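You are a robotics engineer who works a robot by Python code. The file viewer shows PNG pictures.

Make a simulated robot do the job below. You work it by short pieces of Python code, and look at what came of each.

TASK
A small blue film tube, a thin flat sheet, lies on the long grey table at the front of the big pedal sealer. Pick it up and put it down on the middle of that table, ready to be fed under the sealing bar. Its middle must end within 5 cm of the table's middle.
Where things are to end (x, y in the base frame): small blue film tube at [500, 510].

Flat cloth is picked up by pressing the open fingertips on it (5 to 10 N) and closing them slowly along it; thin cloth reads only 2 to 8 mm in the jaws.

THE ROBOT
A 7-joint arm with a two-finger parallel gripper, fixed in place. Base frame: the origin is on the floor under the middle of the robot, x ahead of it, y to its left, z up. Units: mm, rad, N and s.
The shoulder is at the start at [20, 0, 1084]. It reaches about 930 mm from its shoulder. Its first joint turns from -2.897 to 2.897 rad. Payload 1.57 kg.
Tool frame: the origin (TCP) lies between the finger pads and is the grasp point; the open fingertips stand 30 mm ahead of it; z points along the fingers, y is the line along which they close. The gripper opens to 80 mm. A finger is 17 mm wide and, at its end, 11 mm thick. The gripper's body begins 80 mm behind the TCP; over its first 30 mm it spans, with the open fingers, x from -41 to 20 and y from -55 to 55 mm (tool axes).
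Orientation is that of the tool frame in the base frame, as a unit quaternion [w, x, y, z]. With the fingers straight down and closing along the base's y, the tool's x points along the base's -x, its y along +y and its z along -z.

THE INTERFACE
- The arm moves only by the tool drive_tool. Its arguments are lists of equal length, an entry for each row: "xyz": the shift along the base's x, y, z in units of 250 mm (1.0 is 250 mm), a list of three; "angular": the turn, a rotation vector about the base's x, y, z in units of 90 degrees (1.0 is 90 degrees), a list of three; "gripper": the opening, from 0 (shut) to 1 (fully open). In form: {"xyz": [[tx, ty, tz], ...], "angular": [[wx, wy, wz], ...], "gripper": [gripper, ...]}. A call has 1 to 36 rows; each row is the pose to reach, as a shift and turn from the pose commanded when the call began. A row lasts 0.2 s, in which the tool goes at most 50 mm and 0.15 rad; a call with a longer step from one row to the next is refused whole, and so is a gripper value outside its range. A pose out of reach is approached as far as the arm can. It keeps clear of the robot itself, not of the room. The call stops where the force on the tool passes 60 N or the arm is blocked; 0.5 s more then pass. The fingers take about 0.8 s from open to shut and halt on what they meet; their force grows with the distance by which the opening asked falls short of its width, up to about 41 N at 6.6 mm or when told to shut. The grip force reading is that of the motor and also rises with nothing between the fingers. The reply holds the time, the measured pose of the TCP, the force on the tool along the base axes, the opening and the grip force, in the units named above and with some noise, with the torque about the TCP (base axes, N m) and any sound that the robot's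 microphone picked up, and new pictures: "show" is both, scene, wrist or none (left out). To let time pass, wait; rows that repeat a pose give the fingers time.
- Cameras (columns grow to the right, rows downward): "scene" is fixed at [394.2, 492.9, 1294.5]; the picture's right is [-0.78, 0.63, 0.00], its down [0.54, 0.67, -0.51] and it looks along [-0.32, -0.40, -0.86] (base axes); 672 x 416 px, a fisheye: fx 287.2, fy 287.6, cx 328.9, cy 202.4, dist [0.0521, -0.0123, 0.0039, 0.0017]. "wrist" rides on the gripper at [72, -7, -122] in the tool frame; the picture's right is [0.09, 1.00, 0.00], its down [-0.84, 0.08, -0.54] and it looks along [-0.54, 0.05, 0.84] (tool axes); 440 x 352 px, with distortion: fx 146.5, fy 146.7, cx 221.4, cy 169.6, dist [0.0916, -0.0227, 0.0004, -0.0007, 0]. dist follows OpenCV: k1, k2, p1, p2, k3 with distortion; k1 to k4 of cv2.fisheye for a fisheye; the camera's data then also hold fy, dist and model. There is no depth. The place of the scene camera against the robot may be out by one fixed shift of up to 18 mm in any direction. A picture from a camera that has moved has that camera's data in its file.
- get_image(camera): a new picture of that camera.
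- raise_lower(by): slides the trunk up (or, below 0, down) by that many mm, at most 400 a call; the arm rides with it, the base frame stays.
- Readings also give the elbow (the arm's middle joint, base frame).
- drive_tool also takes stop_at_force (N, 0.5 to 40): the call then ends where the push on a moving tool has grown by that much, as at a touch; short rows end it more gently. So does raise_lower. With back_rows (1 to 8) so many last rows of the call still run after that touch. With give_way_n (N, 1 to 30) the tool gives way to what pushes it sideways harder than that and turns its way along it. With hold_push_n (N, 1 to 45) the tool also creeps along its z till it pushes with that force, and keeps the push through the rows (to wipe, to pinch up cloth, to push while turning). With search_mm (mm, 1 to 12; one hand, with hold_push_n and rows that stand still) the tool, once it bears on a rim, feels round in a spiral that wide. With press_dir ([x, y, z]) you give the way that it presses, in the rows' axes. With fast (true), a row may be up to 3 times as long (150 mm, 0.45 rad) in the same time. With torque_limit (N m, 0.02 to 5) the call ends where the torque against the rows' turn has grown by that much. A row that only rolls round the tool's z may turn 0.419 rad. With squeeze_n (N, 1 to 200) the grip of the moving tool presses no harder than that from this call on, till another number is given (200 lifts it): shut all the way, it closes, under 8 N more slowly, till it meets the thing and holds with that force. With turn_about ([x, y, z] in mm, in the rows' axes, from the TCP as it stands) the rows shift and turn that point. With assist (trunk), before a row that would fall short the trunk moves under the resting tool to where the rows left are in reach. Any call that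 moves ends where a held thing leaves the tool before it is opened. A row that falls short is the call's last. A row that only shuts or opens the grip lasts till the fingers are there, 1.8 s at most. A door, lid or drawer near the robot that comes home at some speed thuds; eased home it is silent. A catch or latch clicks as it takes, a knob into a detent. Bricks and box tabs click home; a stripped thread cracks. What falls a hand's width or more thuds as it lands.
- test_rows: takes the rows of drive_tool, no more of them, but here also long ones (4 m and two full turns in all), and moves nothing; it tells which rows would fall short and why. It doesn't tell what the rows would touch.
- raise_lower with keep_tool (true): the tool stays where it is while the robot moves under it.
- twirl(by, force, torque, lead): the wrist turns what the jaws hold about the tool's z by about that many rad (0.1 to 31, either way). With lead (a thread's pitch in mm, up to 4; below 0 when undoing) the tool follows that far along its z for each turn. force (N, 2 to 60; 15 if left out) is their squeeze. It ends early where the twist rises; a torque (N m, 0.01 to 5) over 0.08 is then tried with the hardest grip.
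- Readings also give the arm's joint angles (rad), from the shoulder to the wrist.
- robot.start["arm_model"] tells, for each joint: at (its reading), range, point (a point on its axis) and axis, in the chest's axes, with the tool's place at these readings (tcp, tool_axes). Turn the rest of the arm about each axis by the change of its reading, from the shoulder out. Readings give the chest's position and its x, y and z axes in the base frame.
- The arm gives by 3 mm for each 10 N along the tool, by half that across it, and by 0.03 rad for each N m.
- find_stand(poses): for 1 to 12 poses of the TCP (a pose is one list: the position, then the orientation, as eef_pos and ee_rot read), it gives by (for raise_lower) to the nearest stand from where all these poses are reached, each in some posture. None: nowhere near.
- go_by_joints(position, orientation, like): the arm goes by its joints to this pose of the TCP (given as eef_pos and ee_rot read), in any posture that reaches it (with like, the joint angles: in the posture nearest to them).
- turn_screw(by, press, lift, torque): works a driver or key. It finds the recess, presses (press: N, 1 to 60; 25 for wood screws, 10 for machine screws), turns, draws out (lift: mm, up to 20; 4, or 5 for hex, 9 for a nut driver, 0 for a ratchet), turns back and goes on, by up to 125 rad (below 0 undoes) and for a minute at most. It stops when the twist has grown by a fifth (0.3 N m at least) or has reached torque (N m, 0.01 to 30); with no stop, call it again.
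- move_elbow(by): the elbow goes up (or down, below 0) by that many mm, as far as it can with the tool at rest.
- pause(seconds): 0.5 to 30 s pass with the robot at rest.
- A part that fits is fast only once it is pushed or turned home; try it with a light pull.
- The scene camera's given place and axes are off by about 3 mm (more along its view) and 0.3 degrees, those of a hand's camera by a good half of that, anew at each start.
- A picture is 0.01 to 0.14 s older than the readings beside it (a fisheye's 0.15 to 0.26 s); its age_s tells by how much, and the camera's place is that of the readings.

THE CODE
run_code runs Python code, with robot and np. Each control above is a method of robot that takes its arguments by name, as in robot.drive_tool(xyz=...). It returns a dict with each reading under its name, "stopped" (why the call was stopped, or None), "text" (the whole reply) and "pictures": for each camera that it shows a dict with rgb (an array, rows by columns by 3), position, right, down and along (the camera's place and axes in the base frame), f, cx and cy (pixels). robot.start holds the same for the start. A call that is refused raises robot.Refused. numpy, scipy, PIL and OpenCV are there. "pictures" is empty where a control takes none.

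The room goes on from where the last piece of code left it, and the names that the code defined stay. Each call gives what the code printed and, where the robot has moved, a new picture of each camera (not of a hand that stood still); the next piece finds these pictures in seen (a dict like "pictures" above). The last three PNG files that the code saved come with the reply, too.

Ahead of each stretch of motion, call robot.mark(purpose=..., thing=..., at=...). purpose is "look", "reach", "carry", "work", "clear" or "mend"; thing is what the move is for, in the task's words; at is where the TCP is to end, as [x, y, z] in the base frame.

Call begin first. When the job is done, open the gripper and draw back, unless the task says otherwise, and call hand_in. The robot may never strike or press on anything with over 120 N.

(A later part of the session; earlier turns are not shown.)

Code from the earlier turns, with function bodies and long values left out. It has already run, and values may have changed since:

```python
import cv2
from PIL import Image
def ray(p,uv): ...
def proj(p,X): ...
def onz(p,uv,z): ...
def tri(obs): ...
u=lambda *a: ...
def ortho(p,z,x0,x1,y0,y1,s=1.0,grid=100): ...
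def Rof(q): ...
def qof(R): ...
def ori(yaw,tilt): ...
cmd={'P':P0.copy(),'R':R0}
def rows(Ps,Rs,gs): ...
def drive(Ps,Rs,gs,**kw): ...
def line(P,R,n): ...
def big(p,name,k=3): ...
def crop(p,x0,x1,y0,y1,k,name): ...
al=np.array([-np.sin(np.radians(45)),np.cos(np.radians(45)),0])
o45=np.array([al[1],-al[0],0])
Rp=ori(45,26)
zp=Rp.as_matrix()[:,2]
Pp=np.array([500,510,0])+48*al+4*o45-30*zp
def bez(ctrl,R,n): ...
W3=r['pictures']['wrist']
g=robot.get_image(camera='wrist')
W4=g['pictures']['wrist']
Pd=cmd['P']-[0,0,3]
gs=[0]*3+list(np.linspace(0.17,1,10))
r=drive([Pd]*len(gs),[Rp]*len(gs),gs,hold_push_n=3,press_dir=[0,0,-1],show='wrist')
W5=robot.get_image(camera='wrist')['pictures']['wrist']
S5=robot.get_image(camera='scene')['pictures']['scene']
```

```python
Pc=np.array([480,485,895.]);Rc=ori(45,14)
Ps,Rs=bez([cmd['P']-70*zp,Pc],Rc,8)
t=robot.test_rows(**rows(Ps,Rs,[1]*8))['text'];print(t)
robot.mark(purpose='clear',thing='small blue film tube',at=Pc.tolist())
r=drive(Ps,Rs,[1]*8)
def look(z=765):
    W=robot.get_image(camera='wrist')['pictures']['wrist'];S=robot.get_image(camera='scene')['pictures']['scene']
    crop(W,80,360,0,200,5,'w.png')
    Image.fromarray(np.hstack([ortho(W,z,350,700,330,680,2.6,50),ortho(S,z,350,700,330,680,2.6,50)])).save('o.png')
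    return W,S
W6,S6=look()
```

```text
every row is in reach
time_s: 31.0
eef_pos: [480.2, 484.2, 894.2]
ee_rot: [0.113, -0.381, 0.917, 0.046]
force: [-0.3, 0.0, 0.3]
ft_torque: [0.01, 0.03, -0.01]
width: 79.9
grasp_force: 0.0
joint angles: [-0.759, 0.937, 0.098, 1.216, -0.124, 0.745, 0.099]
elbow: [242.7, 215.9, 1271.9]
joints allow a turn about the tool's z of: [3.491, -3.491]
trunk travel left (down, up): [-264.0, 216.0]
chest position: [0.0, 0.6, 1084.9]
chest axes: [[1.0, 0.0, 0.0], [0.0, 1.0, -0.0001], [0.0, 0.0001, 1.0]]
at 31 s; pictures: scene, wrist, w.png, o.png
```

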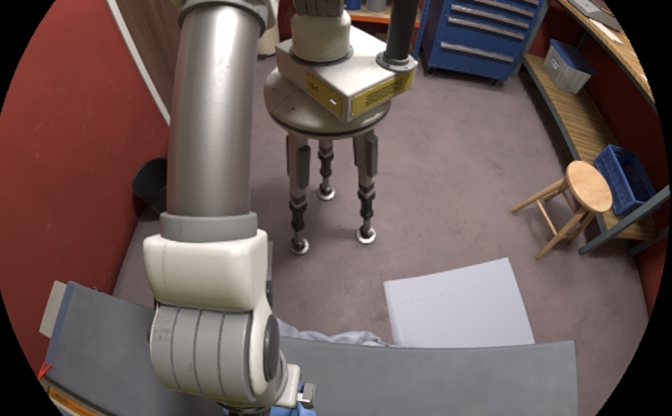

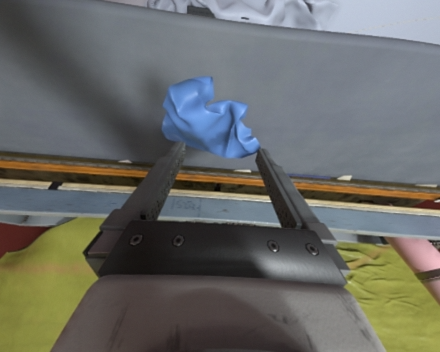

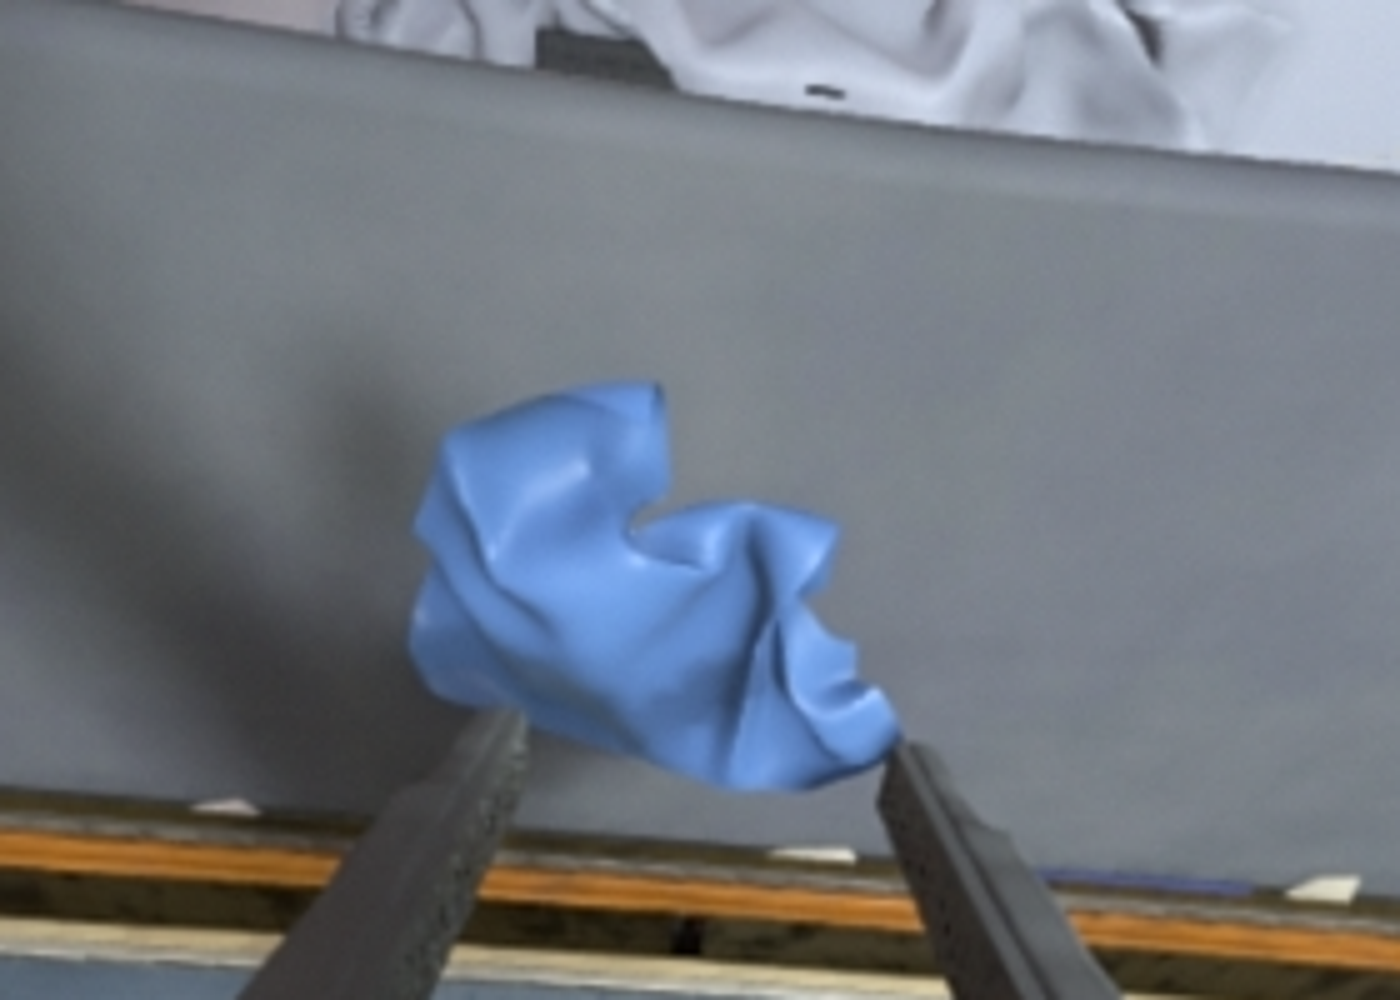

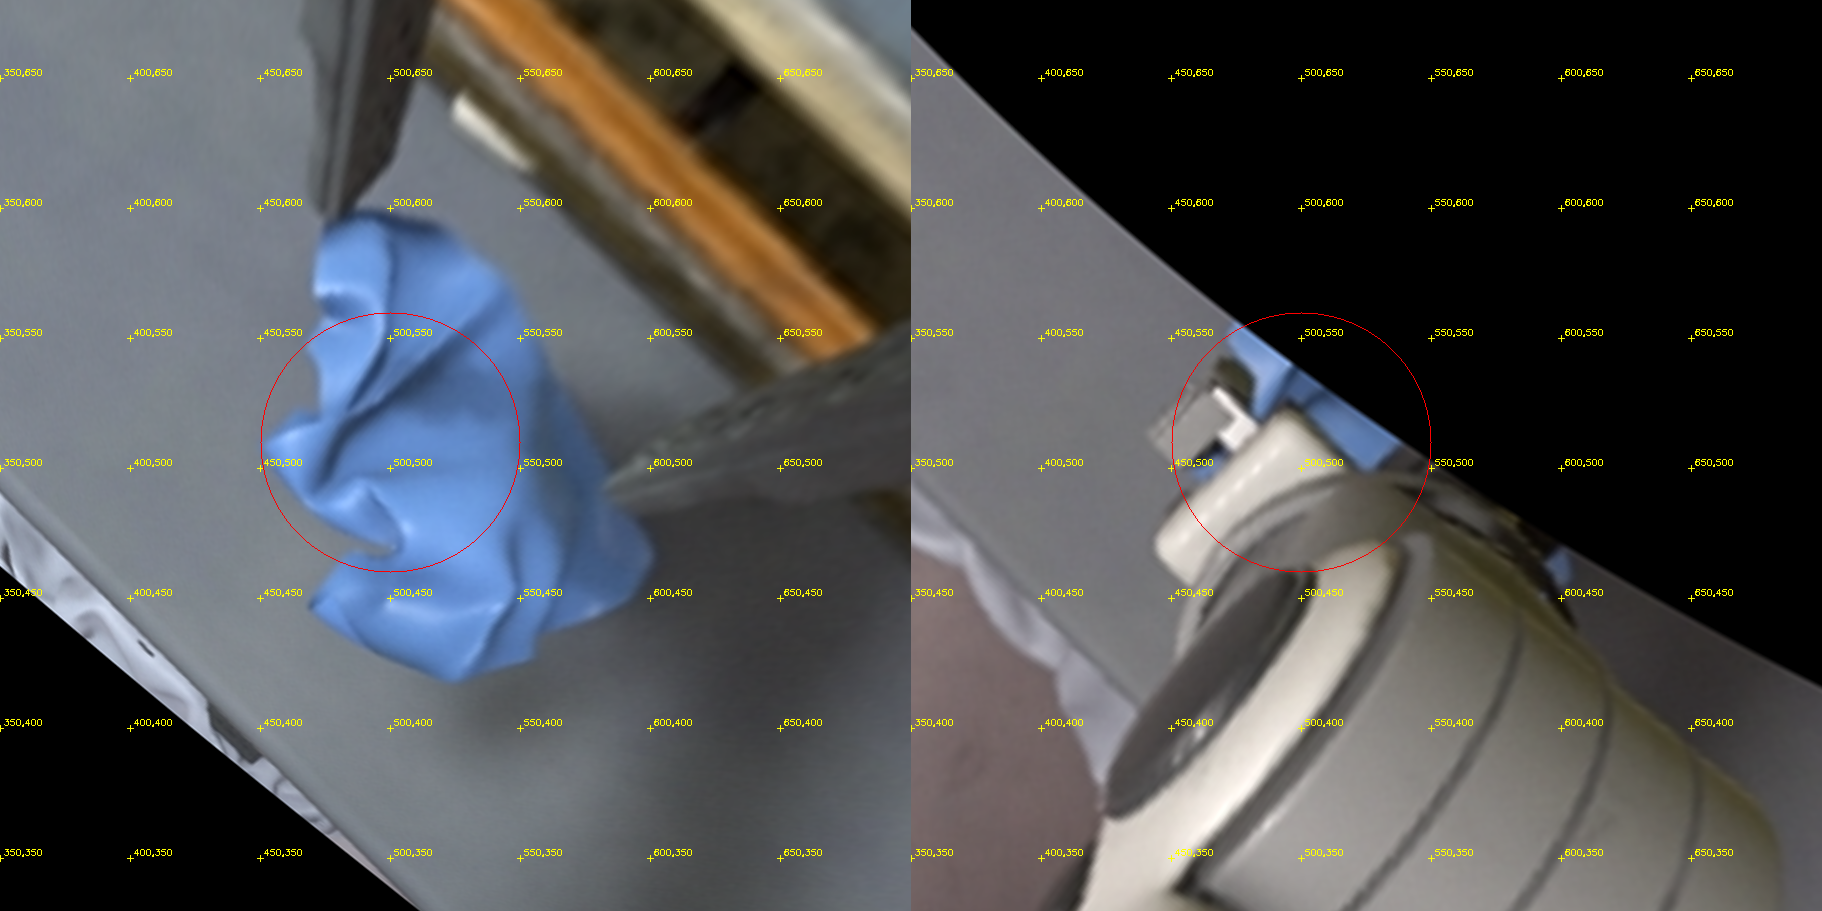

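```python
def meas(W,z=765):
    im=ortho(W,z,250,800,250,800,1,10000).astype(int)
    m=((im[...,2]-im[...,0])>40)&((im[...,2]-im[...,1])>22)
    m=cv2.morphologyEx(m.astype(np.uint8),cv2.MORPH_CLOSE,np.ones((3,3)))
    n,l,st,ce=cv2.connectedComponentsWithStats(m);i=1+np.argmax(st[1:,4])
    c=np.array([250+ce[i][0],800-ce[i][1]]);print('centre',c,'off',np.linalg.norm(c-[500,510]),'cover',st[i,4]/35200)
meas(W6)
robot.pause(seconds=3)
W7,S7=look();meas(W7)
```

```text
centre [520.7 503.5] off 21.71656102167693 cover 0.48051136363636365
centre [520.3 503.5] off 21.289422627494837 cover 0.47230113636363635
at 34 s; pictures: scene, wrist, w.png, o.png
```

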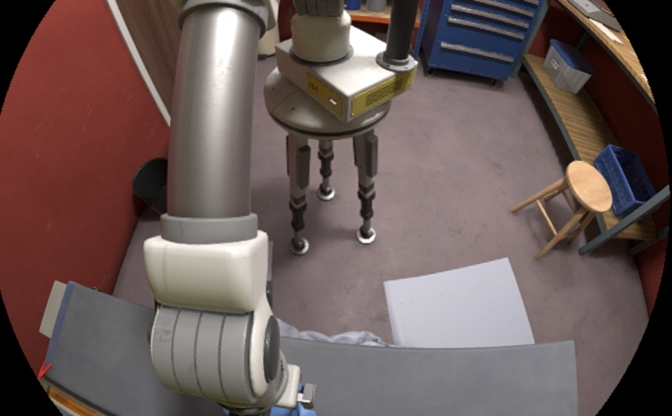

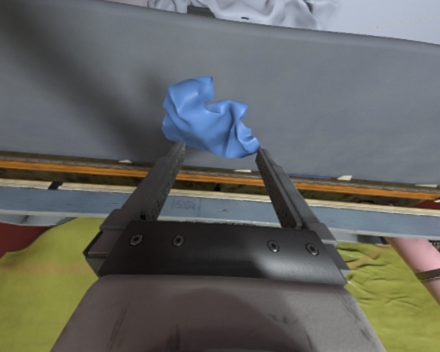

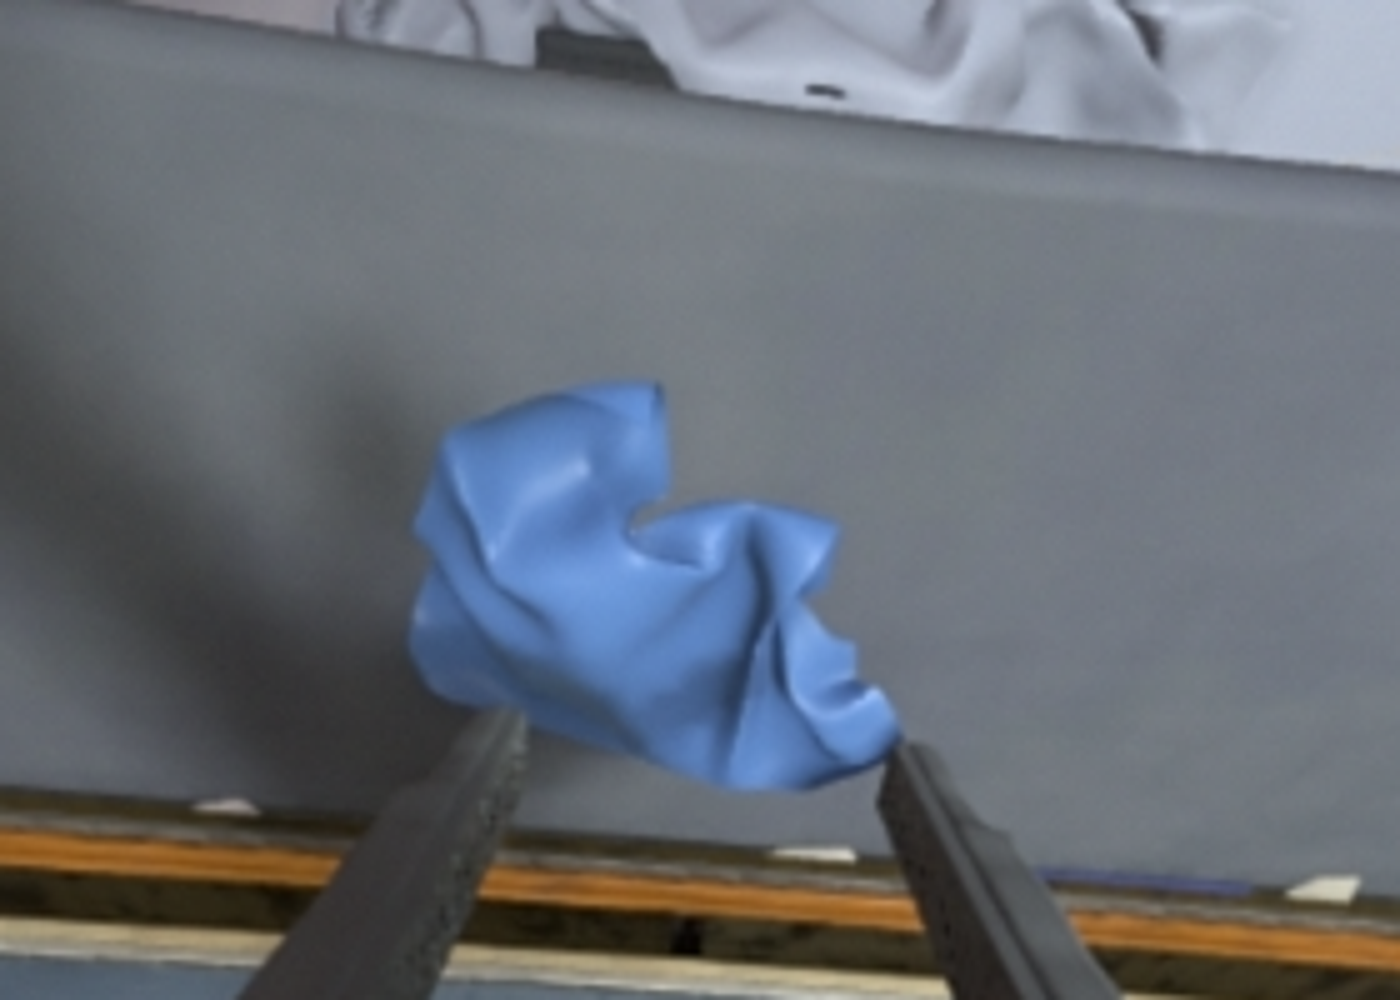

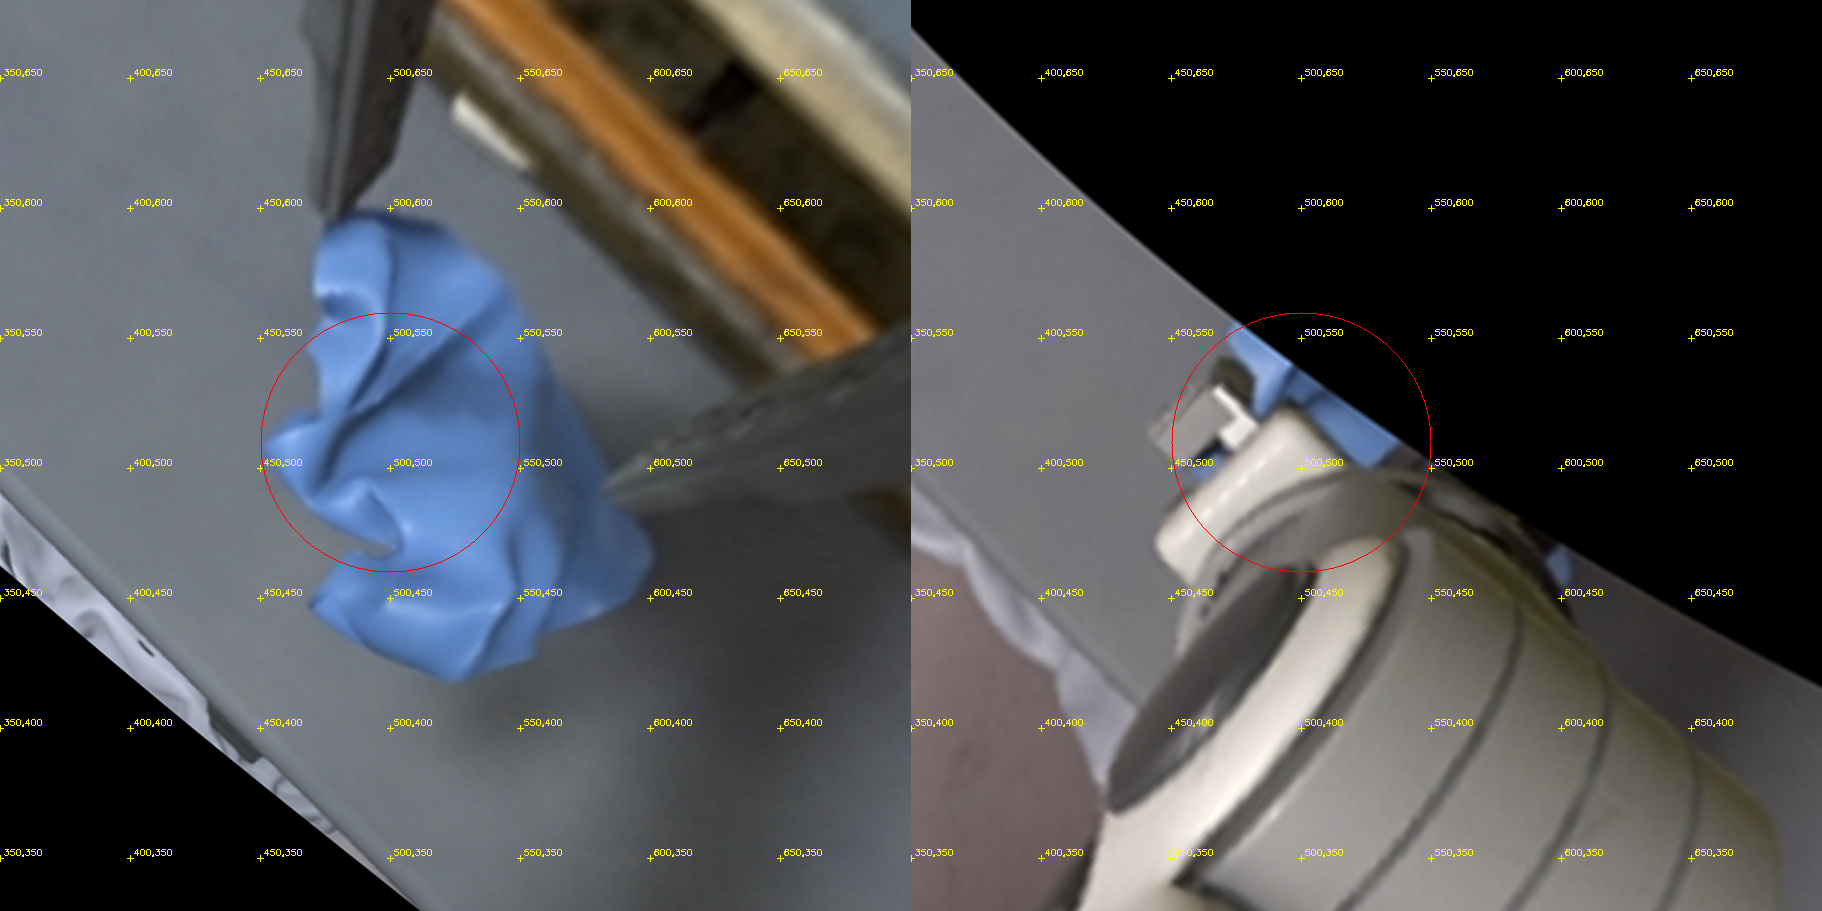

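```python
def cu(uv,x0,y0,k): return (np.array(uv,float)+.5)/k-.5+[x0,y0]
G=np.array([500,510,0.])
def tab(X): return np.array([(X-G)@al,(X-G)@o45,X[2]-760])
prs=[((1060,385),(838,525)),((870,345),(752,505)),((100,420),(415,527)),((45,290),(445,440)),((625,158),(657,383)),((1160,550),(855,645)),((1000,510),(775,622)),((1200,630),(878,688)),((780,480),(700,570)),((545,318),(585,465)),((612,268),(640,420)),((1082,472),(828,580)),((620,470),(630,550)),((738,340),(668,495)),((1225,730),(897,735))]
for a,b in prs:
    X,e=tri([(W5,cu(a,30,60,6)),(W7,cu(b,80,0,5))]);print(a,b,X,tab(X),round(e[0],1))
def stack(n=8):
    Ws=[robot.get_image(camera='wrist')['pictures']['wrist'] for i in range(n)]
    W=dict(Ws[-1]);W['rgb']=np.mean([w['rgb'] for w in Ws],0).astype(np.float32);return W
def tview(W,z=765,a0=-170,a1=170,b0=-130,b1=130,s=4,name='t.png'):
    A,B=np.meshgrid(np.arange(a0,a1,1/s),np.arange(b0,b1,1/s))
    X=G+A.reshape(-1,1)*al+B.reshape(-1,1)*o45+[0,0,z]
    uv=proj(W,X).astype(np.float32)
    im=cv2.remap(W['rgb'].astype(np.float32),uv[:,0].reshape(A.shape),uv[:,1].reshape(A.shape),cv2.INTER_LANCZOS4)
    im=im+1.2*(im-cv2.GaussianBlur(im,(0,0),3*s));im=np.clip((im-40)*1.3,0,255).astype(np.uint8)
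    for a in range(int(np.ceil(a0/50)*50),a1,50):
        for b in range(int(np.ceil(b0/50)*50),b1,50):
            c=(int((a-a0)*s),int((b-b0)*s));cv2.drawMarker(im,c,(255,255,0),0,6,1);cv2.putText(im,f'{a},{b}',(c[0]+3,c[1]-3),0,0.35,(255,255,0),1)
    Image.fromarray(im).save(name)
def ecrop(W,x0,x1,y0,y1,k,name):
    im=cv2.resize(W['rgb'][y0:y1,x0:x1].astype(np.float32),None,fx=k,fy=k,interpolation=cv2.INTER_LANCZOS4)
    im=im+1.2*(im-cv2.GaussianBlur(im,(0,0),2*k));Image.fromarray(np.clip((im-30)*1.25,0,255).astype(np.uint8)).save(name)
W8=stack(5);tview(W8);ecrop(W8,150,275,65,170,10,'w.png')
```

```text
(1060, 385) (838, 525) [449.9 505.4 770.2] [ 32.1 -38.7  10.2] 0.8
(870, 345) (752, 505) [466.4 484.7 769.8] [  5.9 -41.7   9.8] 0.6
(100, 420) (415, 527) [540.8 426.3 786.4] [-88.  -30.3  26.4] 0.8
(45, 290) (445, 440) [515.2 419.5 787.5] [-74.8 -53.2  27.5] 1.9
(625, 158) (657, 383) [469.4 449.6 765.3] [-21.1 -64.3   5.3] 3.6
(1160, 550) (855, 645) [468.3 548.5 763. ] [49.6  4.8  3. ] 0.0
(1000, 510) (775, 622) [485.4 523.4 762.1] [19.8 -0.9  2.1] 0.5
(1200, 630) (878, 688) [468.2 561.4 774.5] [58.8 13.9 14.5] 0.0
(780, 480) (700, 570) [486.9 486.1 781.7] [ -7.6 -26.1  21.7] 0.2
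(545, 318) (585, 465) [498.6 451.5 767.9] [-40.3 -42.4   7.9] 4.3
(612, 268) (640, 420) [476.5 452.7 774.2] [-23.9 -57.2  14.2] 4.8
(1082, 472) (828, 580) [461.7 520.4 767.7] [ 34.4 -19.7   7.7] 0.4
(620, 470) (630, 550) [497.9 469.1 785.4] [-27.5 -30.4  25.4] 1.2
(738, 340) (668, 495) [486.2 471.8 763.3] [-17.2 -36.8   3.3] 2.5
(1225, 730) (897, 735) [468.3 569.7 792.6] [64.7 19.8 32.6] 0.1
at 34 s; pictures: t.png, w.png
```

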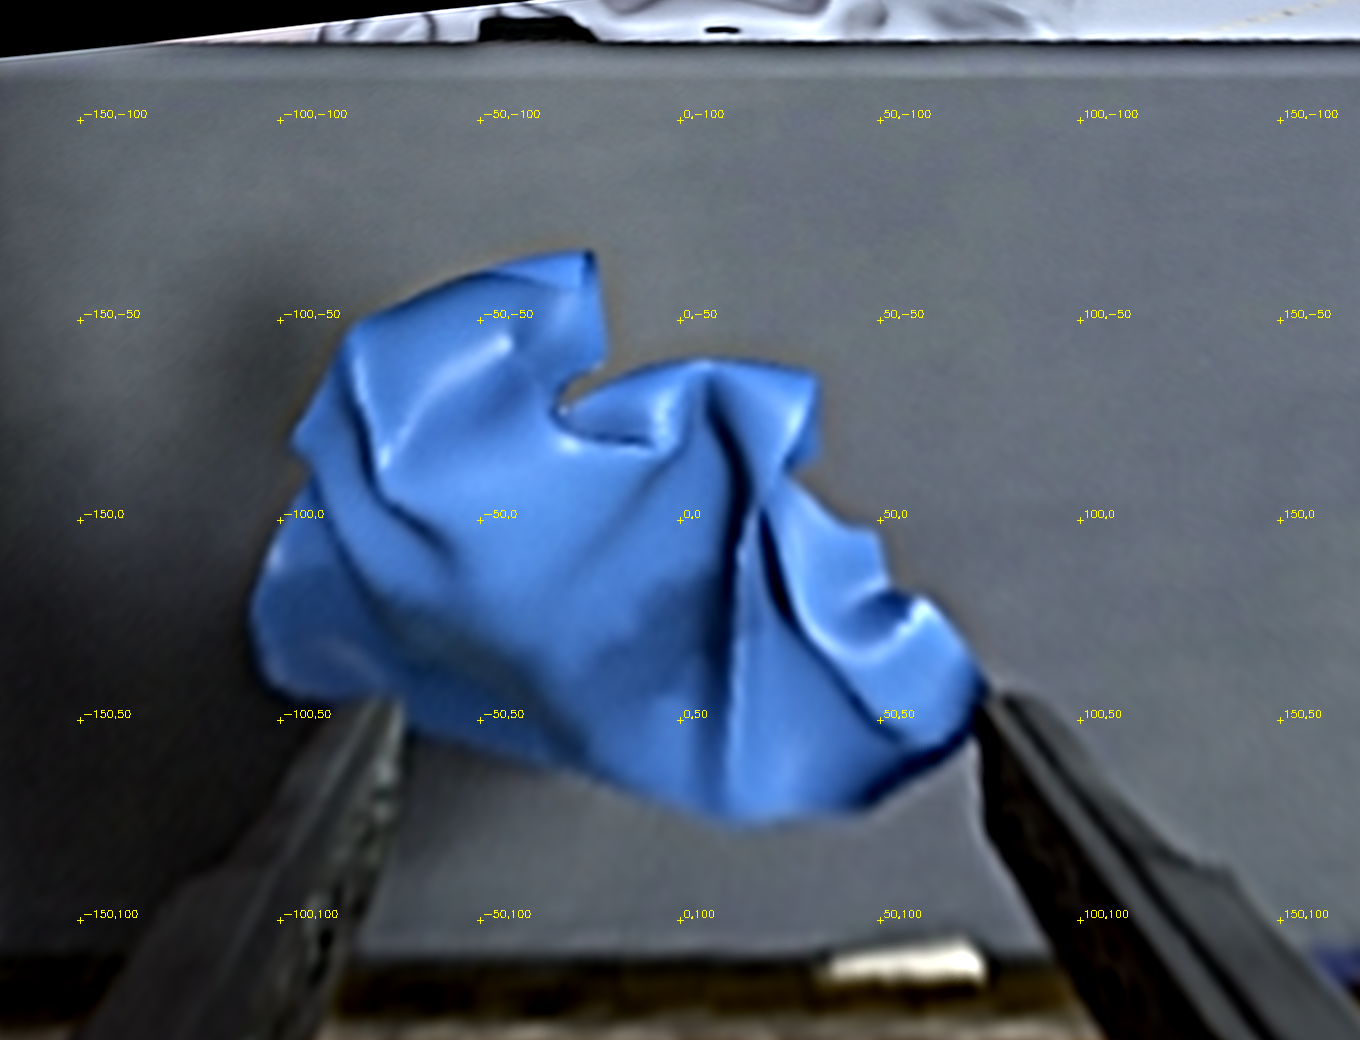

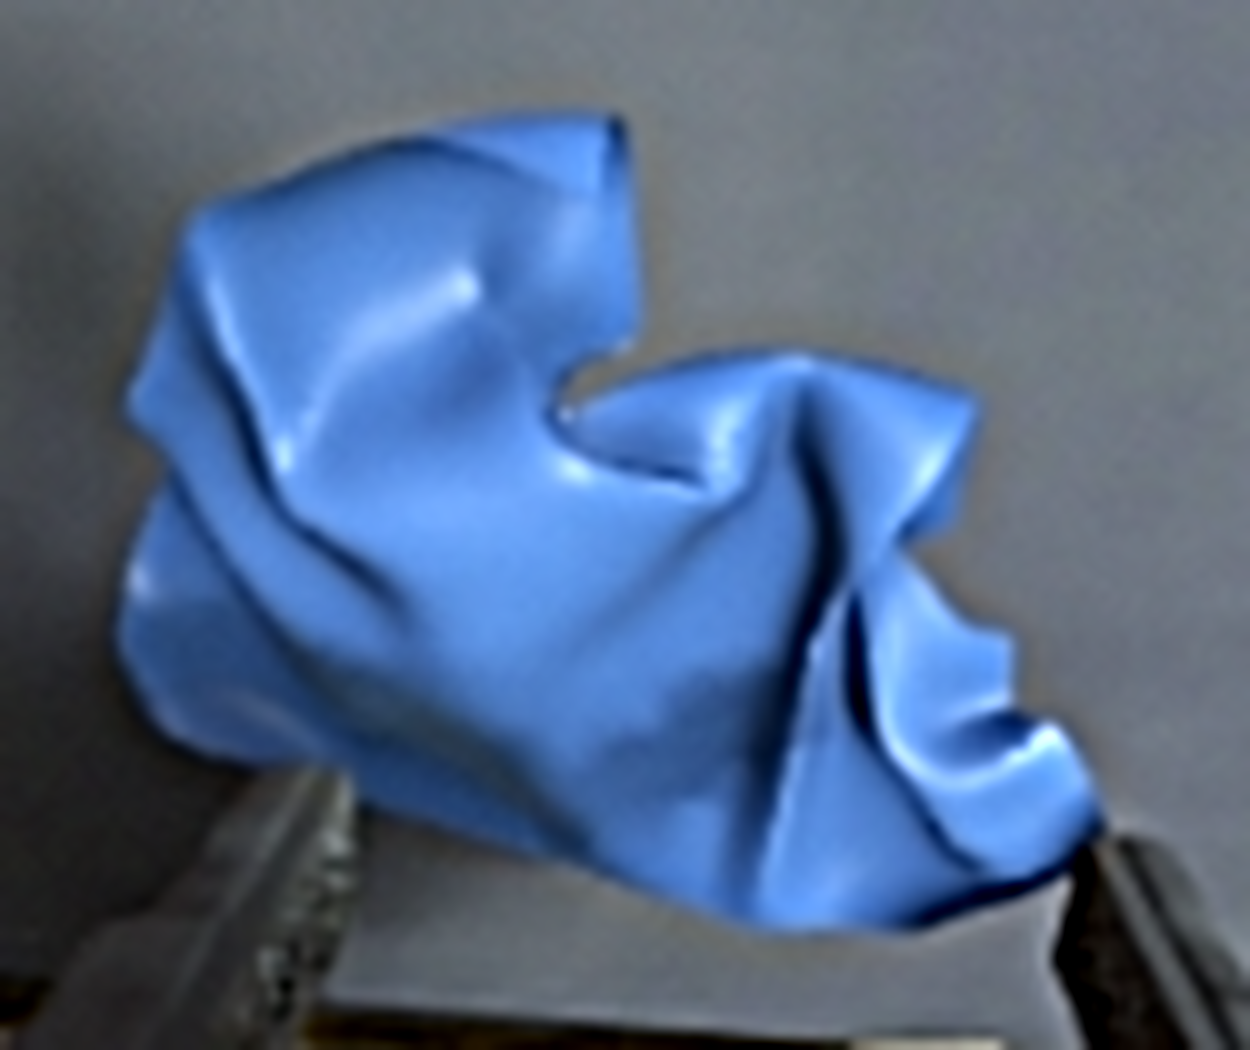

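```python
def T(a,b,h=0): return G+a*al+b*o45+[0,0,760.3+h]
def tcp_for(X,R):
    M=R.as_matrix();return X-30*M[:,2]-8.5*M[:,0]
Rm=ori(45,16)
Pm=tcp_for(T(41,5,0),Rm);Pn=tcp_for(T(106,-3,0),Rm)
Ps,Rs=bez([Pm+[0,0,60],Pm+[0,0,3]],Rm,8)
t=robot.test_rows(**rows(Ps+[Pn],Rs+[Rm],[1]*9))['text'];print(t)
if 'every row' in t:
    robot.mark(purpose='mend',thing='small blue film tube',at=Pm.tolist())
    r=drive(Ps,Rs,[.75,.5,.25,0,0,0,0,0],show='wrist');crop(r['pictures']['wrist'],60,340,40,220,4,'a.png')
    robot.mark(purpose='mend',thing='small blue film tube',at=Pn.tolist())
    Ps,Rs=line(Pn+[0,0,3],Rm,8)
    Ps=[p-[0,0,3] for p in [cmd['P']]*2+Ps]
    r=drive(Ps,[Rm]*10,[0]*10,hold_push_n=3,press_dir=[0,0,-1],show='wrist');crop(r['pictures']['wrist'],0,340,40,220,4,'w.png')
```

```text
every row is in reach
time_s: 36.1
eef_pos: [474.6, 541.6, 793.3]
ee_rot: [0.127, -0.38, 0.915, 0.055]
force: [-0.7, -0.8, 0.5]
ft_torque: [-0.01, 0.0, -0.01]
width: 0.0
grasp_force: 31.3
joint angles: [-0.846, 1.211, 0.072, 0.977, -0.138, 0.681, 0.171]
elbow: [245.5, 263.5, 1178.2]
joints allow a turn about the tool's z of: [3.316, -3.491]
trunk travel left (down, up): [-264.0, 216.0]
chest position: [0.0, 0.6, 1084.9]
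chest axes: [[1.0, 0.0, 0.0], [0.0, 1.0, 0.0], [0.0, 0.0, 1.0]]
time_s: 38.8
eef_pos: [422.2, 582.6, 792.5]
ee_rot: [0.128, -0.38, 0.914, 0.055]
force: [0.6, -0.2, 2.1]
ft_torque: [0.02, -0.07, 0.0]
width: 0.0
grasp_force: 31.0
joint angles: [-0.962, 1.22, 0.042, 0.963, -0.14, 0.688, 0.279]
elbow: [219.2, 287.4, 1175.9]
joints allow a turn about the tool's z of: [3.142, -3.665]
trunk travel left (down, up): [-264.0, 216.0]
chest position: [-0.1, 0.5, 1084.9]
chest axes: [[1.0, 0.0, 0.0001], [0.0, 1.0, 0.0002], [-0.0001, -0.0002, 1.0]]
at 39 s; pictures: scene, wrist, a.png, w.png
```

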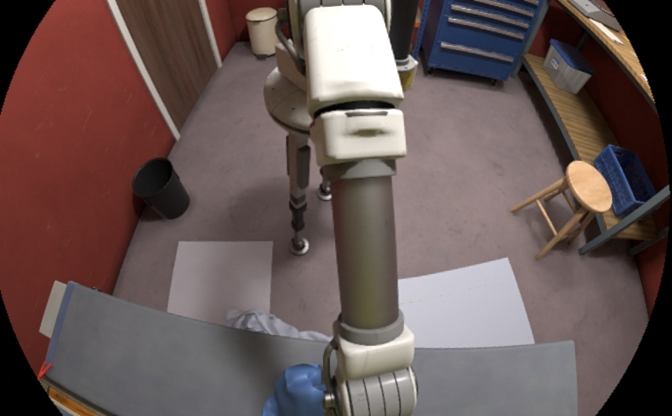

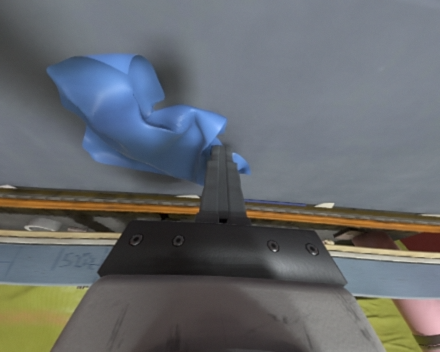

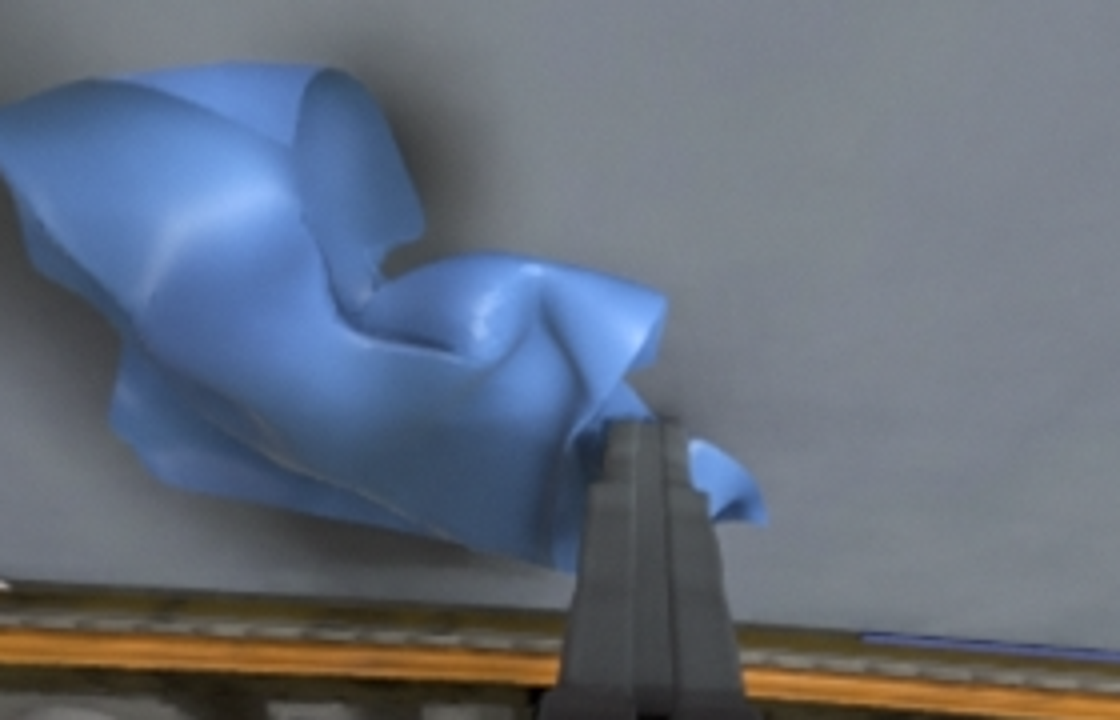

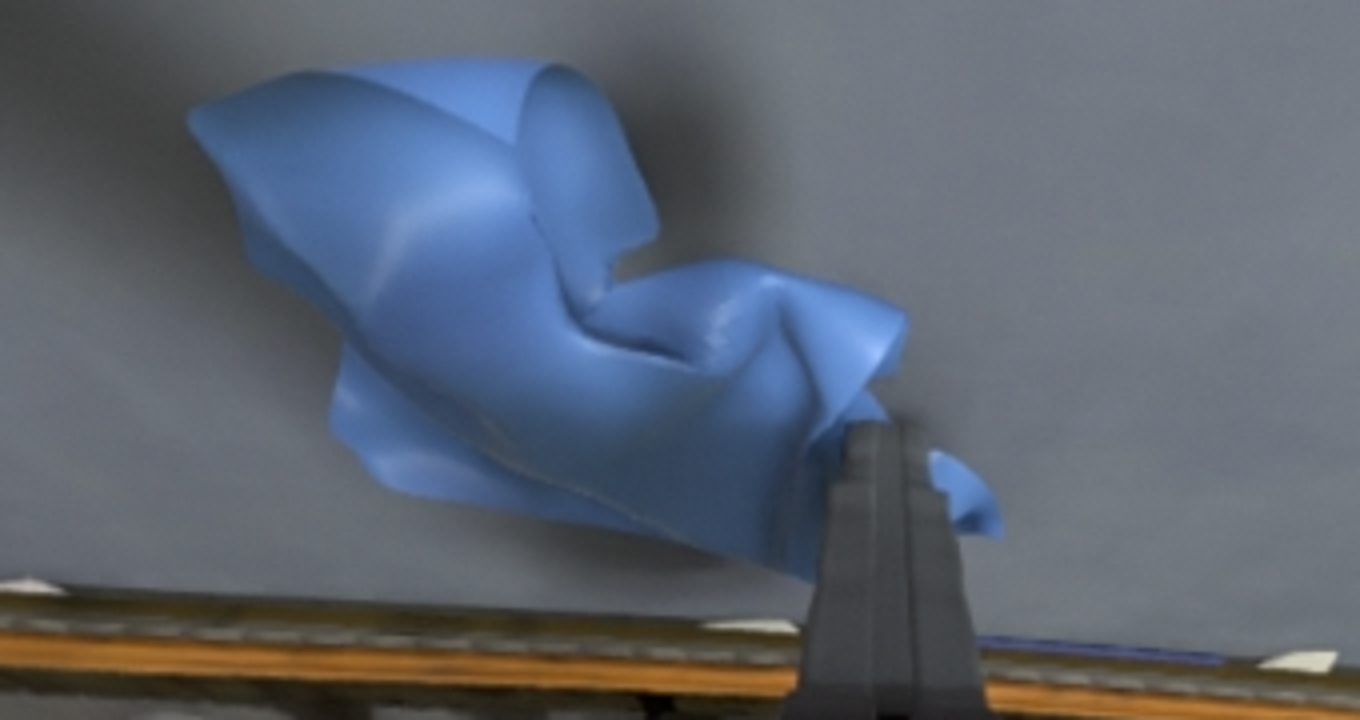

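```python
M=Rof(r['ee_rot']).as_matrix();print(tab(np.array(r['eef_pos'])+30*M[:,2]+8.5*M[:,0]))
Pm=tcp_for(T(85,-1,0),Rm)
Ps,Rs=bez([cmd['P']+[0,0,25],Pm+[0,0,28],Pm+[0,0,4]],Rm,7)
robot.mark(purpose='mend',thing='small blue film tube',at=Pm.tolist())
r=drive(Ps,Rs,[0,0,.25,.25,.25,.25,.25],show='wrist');W9=r['pictures']['wrist'];ecrop(W9,120,300,70,210,7,'w.png')
```

```text
[106.5  -3.6   1.3]
time_s: 40.6
eef_pos: [440.2, 569.7, 794.4]
ee_rot: [0.127, -0.38, 0.915, 0.055]
force: [0.4, -0.2, 0.4]
ft_torque: [0.01, -0.01, -0.01]
width: 20.0
grasp_force: 0.0
joint angles: [-0.923, 1.213, 0.052, 0.972, -0.138, 0.686, 0.243]
elbow: [230.4, 279.2, 1179.2]
joints allow a turn about the tool's z of: [3.142, -3.665]
trunk travel left (down, up): [-264.0, 216.0]
chest position: [0.0, 0.6, 1084.9]
chest axes: [[1.0, 0.0, 0.0], [0.0, 1.0, 0.0], [0.0, 0.0, 1.0]]
at 41 s; pictures: scene, wrist, w.png
```

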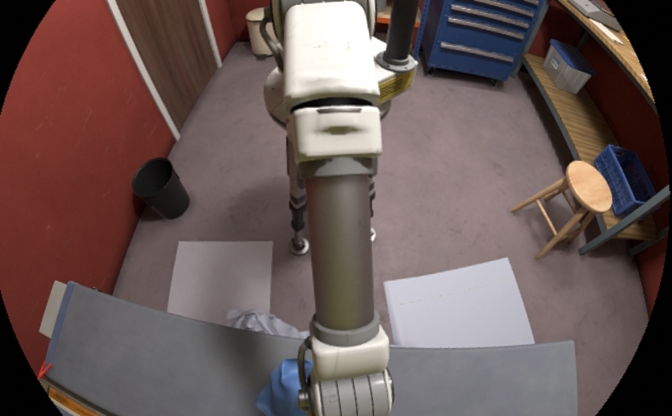

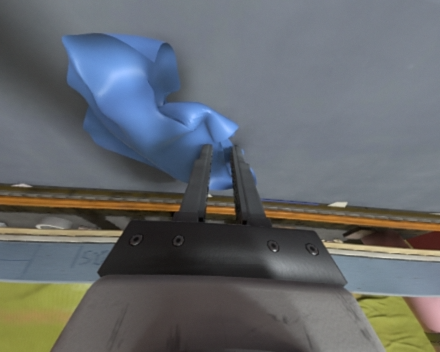

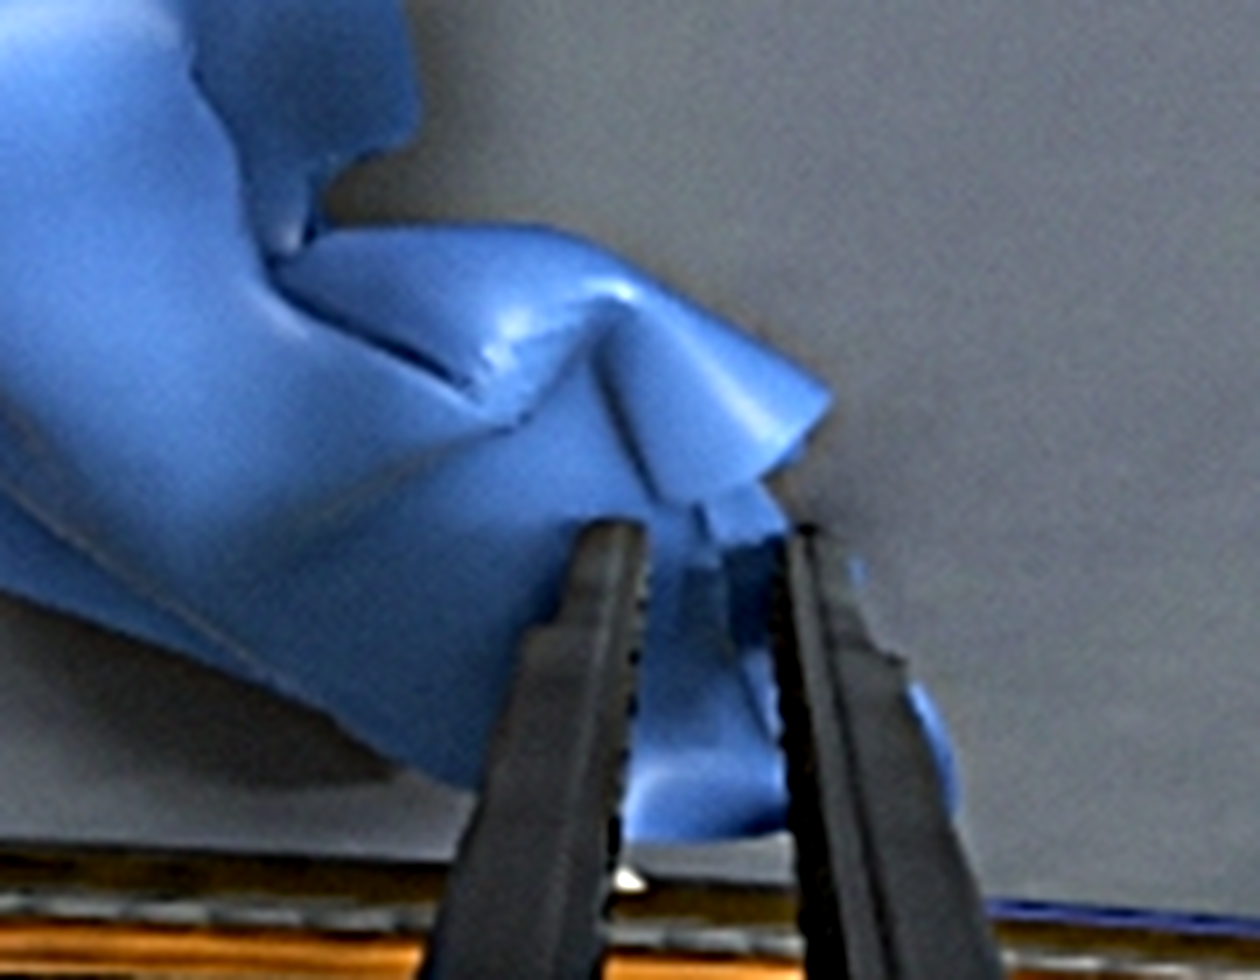

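```python
def pose_by_finger(X,side,yaw,gap,tilt=16):
    R=ori(yaw,tilt);return tcp_for(X-side*(gap/2+5.5)*R.as_matrix()[:,1],R),R
L=T(85-15.5,-1,4)
Q=[(pose_by_finger(L,-1,y,g),g) for y,g in zip((40,33,26,20),(20,20,14,14))]
Ps=[q[0][0] for q in Q];Rs=[q[0][1] for q in Q];gs=[q[1]/80 for q in Q]
t=robot.test_rows(**rows(Ps,Rs,gs))['text'];print(t)
robot.mark(purpose='mend',thing='small blue film tube',at=Ps[-1].tolist())
r=drive(Ps,Rs,gs,show='wrist');ecrop(r['pictures']['wrist'],120,300,70,210,6,'a.png')
Rf=L+25*Rs[-1].as_matrix()[:,1]-[0,0,4.5]
ys=[20]*4+list(np.linspace(20,42,12)[1:]);gp=[14]*4+list(np.linspace(14,80,12)[1:])
Q=[pose_by_finger(Rf,1,y,g) for y,g in zip(ys,gp)]
robot.mark(purpose='mend',thing='small blue film tube',at=Q[-1][0].tolist())
r=drive([q[0] for q in Q],[q[1] for q in Q],[g/80 for g in gp],hold_push_n=8,press_dir=[0,0,-1],show='wrist');ecrop(r['pictures']['wrist'],0,340,10,220,4,'w.png')
```

```text
every row is in reach
time_s: 42.5
eef_pos: [446.6, 570.3, 794.5]
ee_rot: [0.135, -0.172, 0.976, 0.022]
force: [0.4, -1.1, -0.2]
ft_torque: [-0.01, 0.0, 0.03]
width: 14.2
grasp_force: 0.1
joint angles: [-1.03, 1.272, -0.122, 0.85, -0.073, 0.803, 0.703]
elbow: [202.4, 303.2, 1157.1]
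joints allow a turn about the tool's z of: [2.618, -4.014]
trunk travel left (down, up): [-264.0, 216.0]
chest position: [0.0, 0.7, 1084.9]
chest axes: [[1.0, 0.0, 0.0], [0.0, 1.0, -0.0001], [0.0, 0.0001, 1.0]]
time_s: 46.2
eef_pos: [472.4, 548.4, 792.4]
ee_rot: [0.133, -0.356, 0.924, 0.047]
force: [-1.1, -0.1, 6.8]
ft_torque: [-0.2, -0.19, -0.02]
width: 79.7
grasp_force: 0.0
joint angles: [-0.88, 1.23, 0.038, 0.944, -0.134, 0.695, 0.244]
elbow: [240.1, 271.4, 1169.8]
joints allow a turn about the tool's z of: [3.142, -3.665]
trunk travel left (down, up): [-264.0, 216.0]
chest position: [-0.3, 0.4, 1084.9]
chest axes: [[1.0, 0.0, 0.0004], [0.0, 1.0, 0.0003], [-0.0004, -0.0003, 1.0]]
at 46 s; pictures: scene, wrist, a.png, w.png
```

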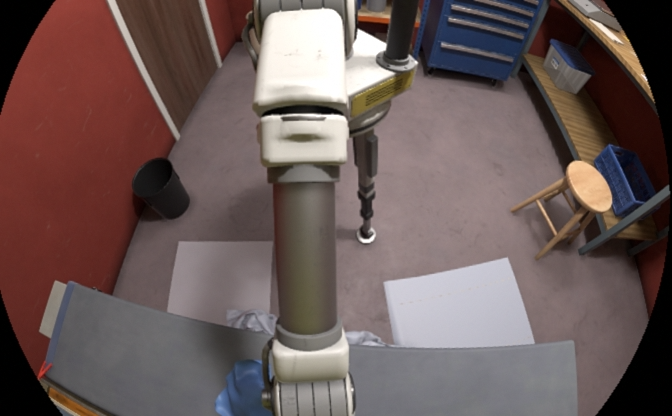

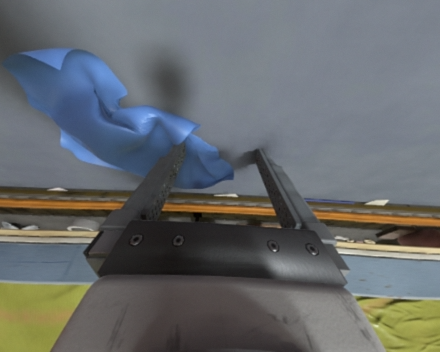

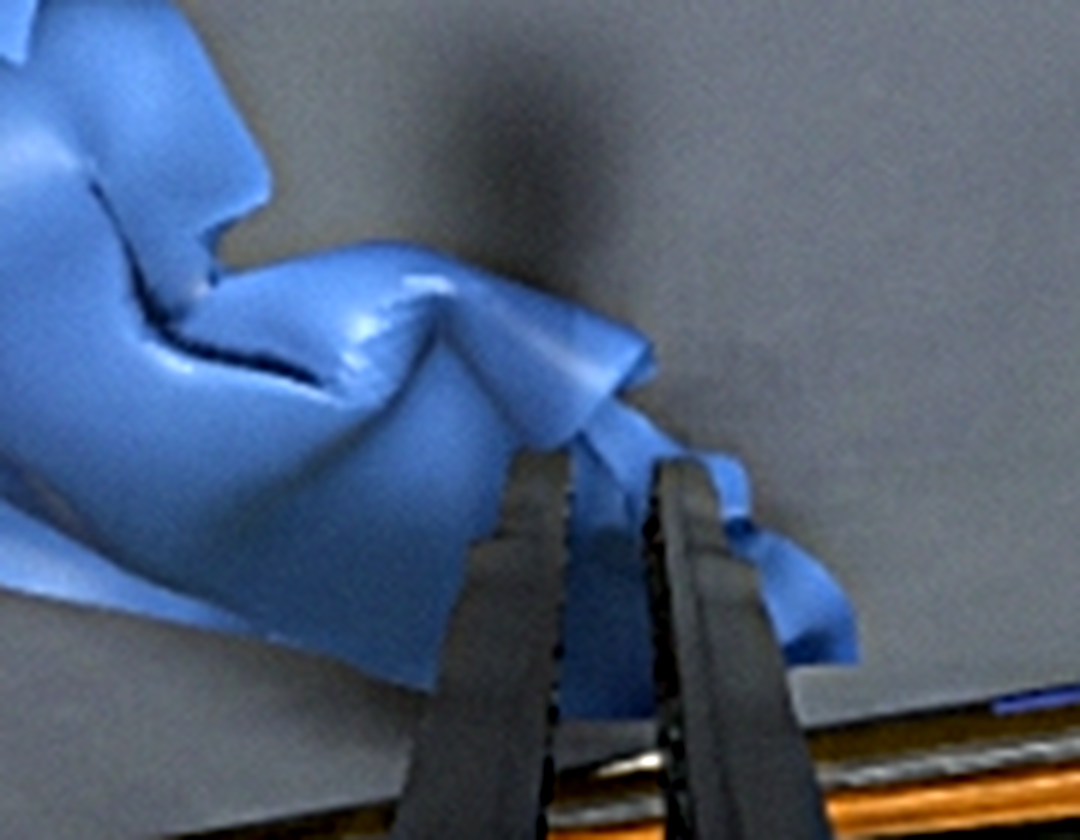

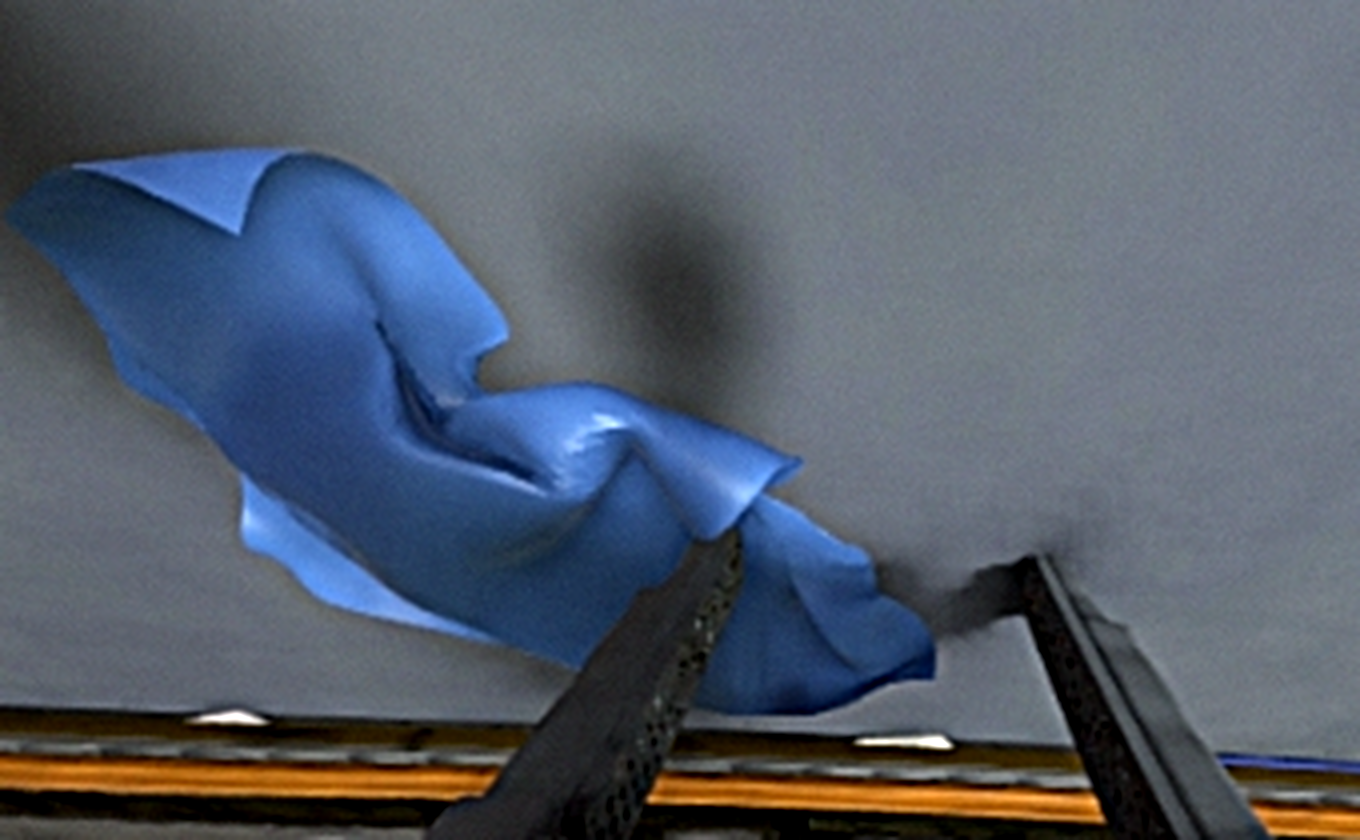

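```python
W10=r['pictures']['wrist']
Ph=tcp_for(T(-75,-25,75),Rm)
Ps,Rs=bez([cmd['P']+[0,0,75],Ph],Rm,8)
robot.mark(purpose='mend',thing='small blue film tube',at=Ph.tolist())
r=drive(Ps,Rs,[1,1,1,1,.9,.75,.6,.55])
W11=stack(3);meas({**W11,'rgb':W11['rgb'].astype(np.uint8)});tview(W11);ecrop(W11,170,350,60,200,7,'w.png');ecrop(W10,0,180,30,190,7,'a.png')
```

```text
time_s: 48.4
eef_pos: [534.9, 437.6, 861.0]
ee_rot: [0.132, -0.379, 0.914, 0.053]
force: [-0.1, 0.3, -0.1]
ft_torque: [0.01, -0.01, -0.05]
width: 43.9
grasp_force: 0.0
joint angles: [-0.63, 0.997, 0.122, 1.216, -0.126, 0.653, -0.014]
elbow: [276.0, 192.9, 1250.7]
joints allow a turn about the tool's z of: [3.665, -3.491]
trunk travel left (down, up): [-264.0, 216.0]
chest position: [0.0, 0.6, 1084.9]
chest axes: [[1.0, 0.0, 0.0], [0.0, 1.0, 0.0], [0.0, 0.0, 1.0]]
centre [532.6 493.7] off 36.50663100533449 cover 0.46724431818181816
at 48 s; pictures: scene, wrist, t.png, w.png, a.png
```

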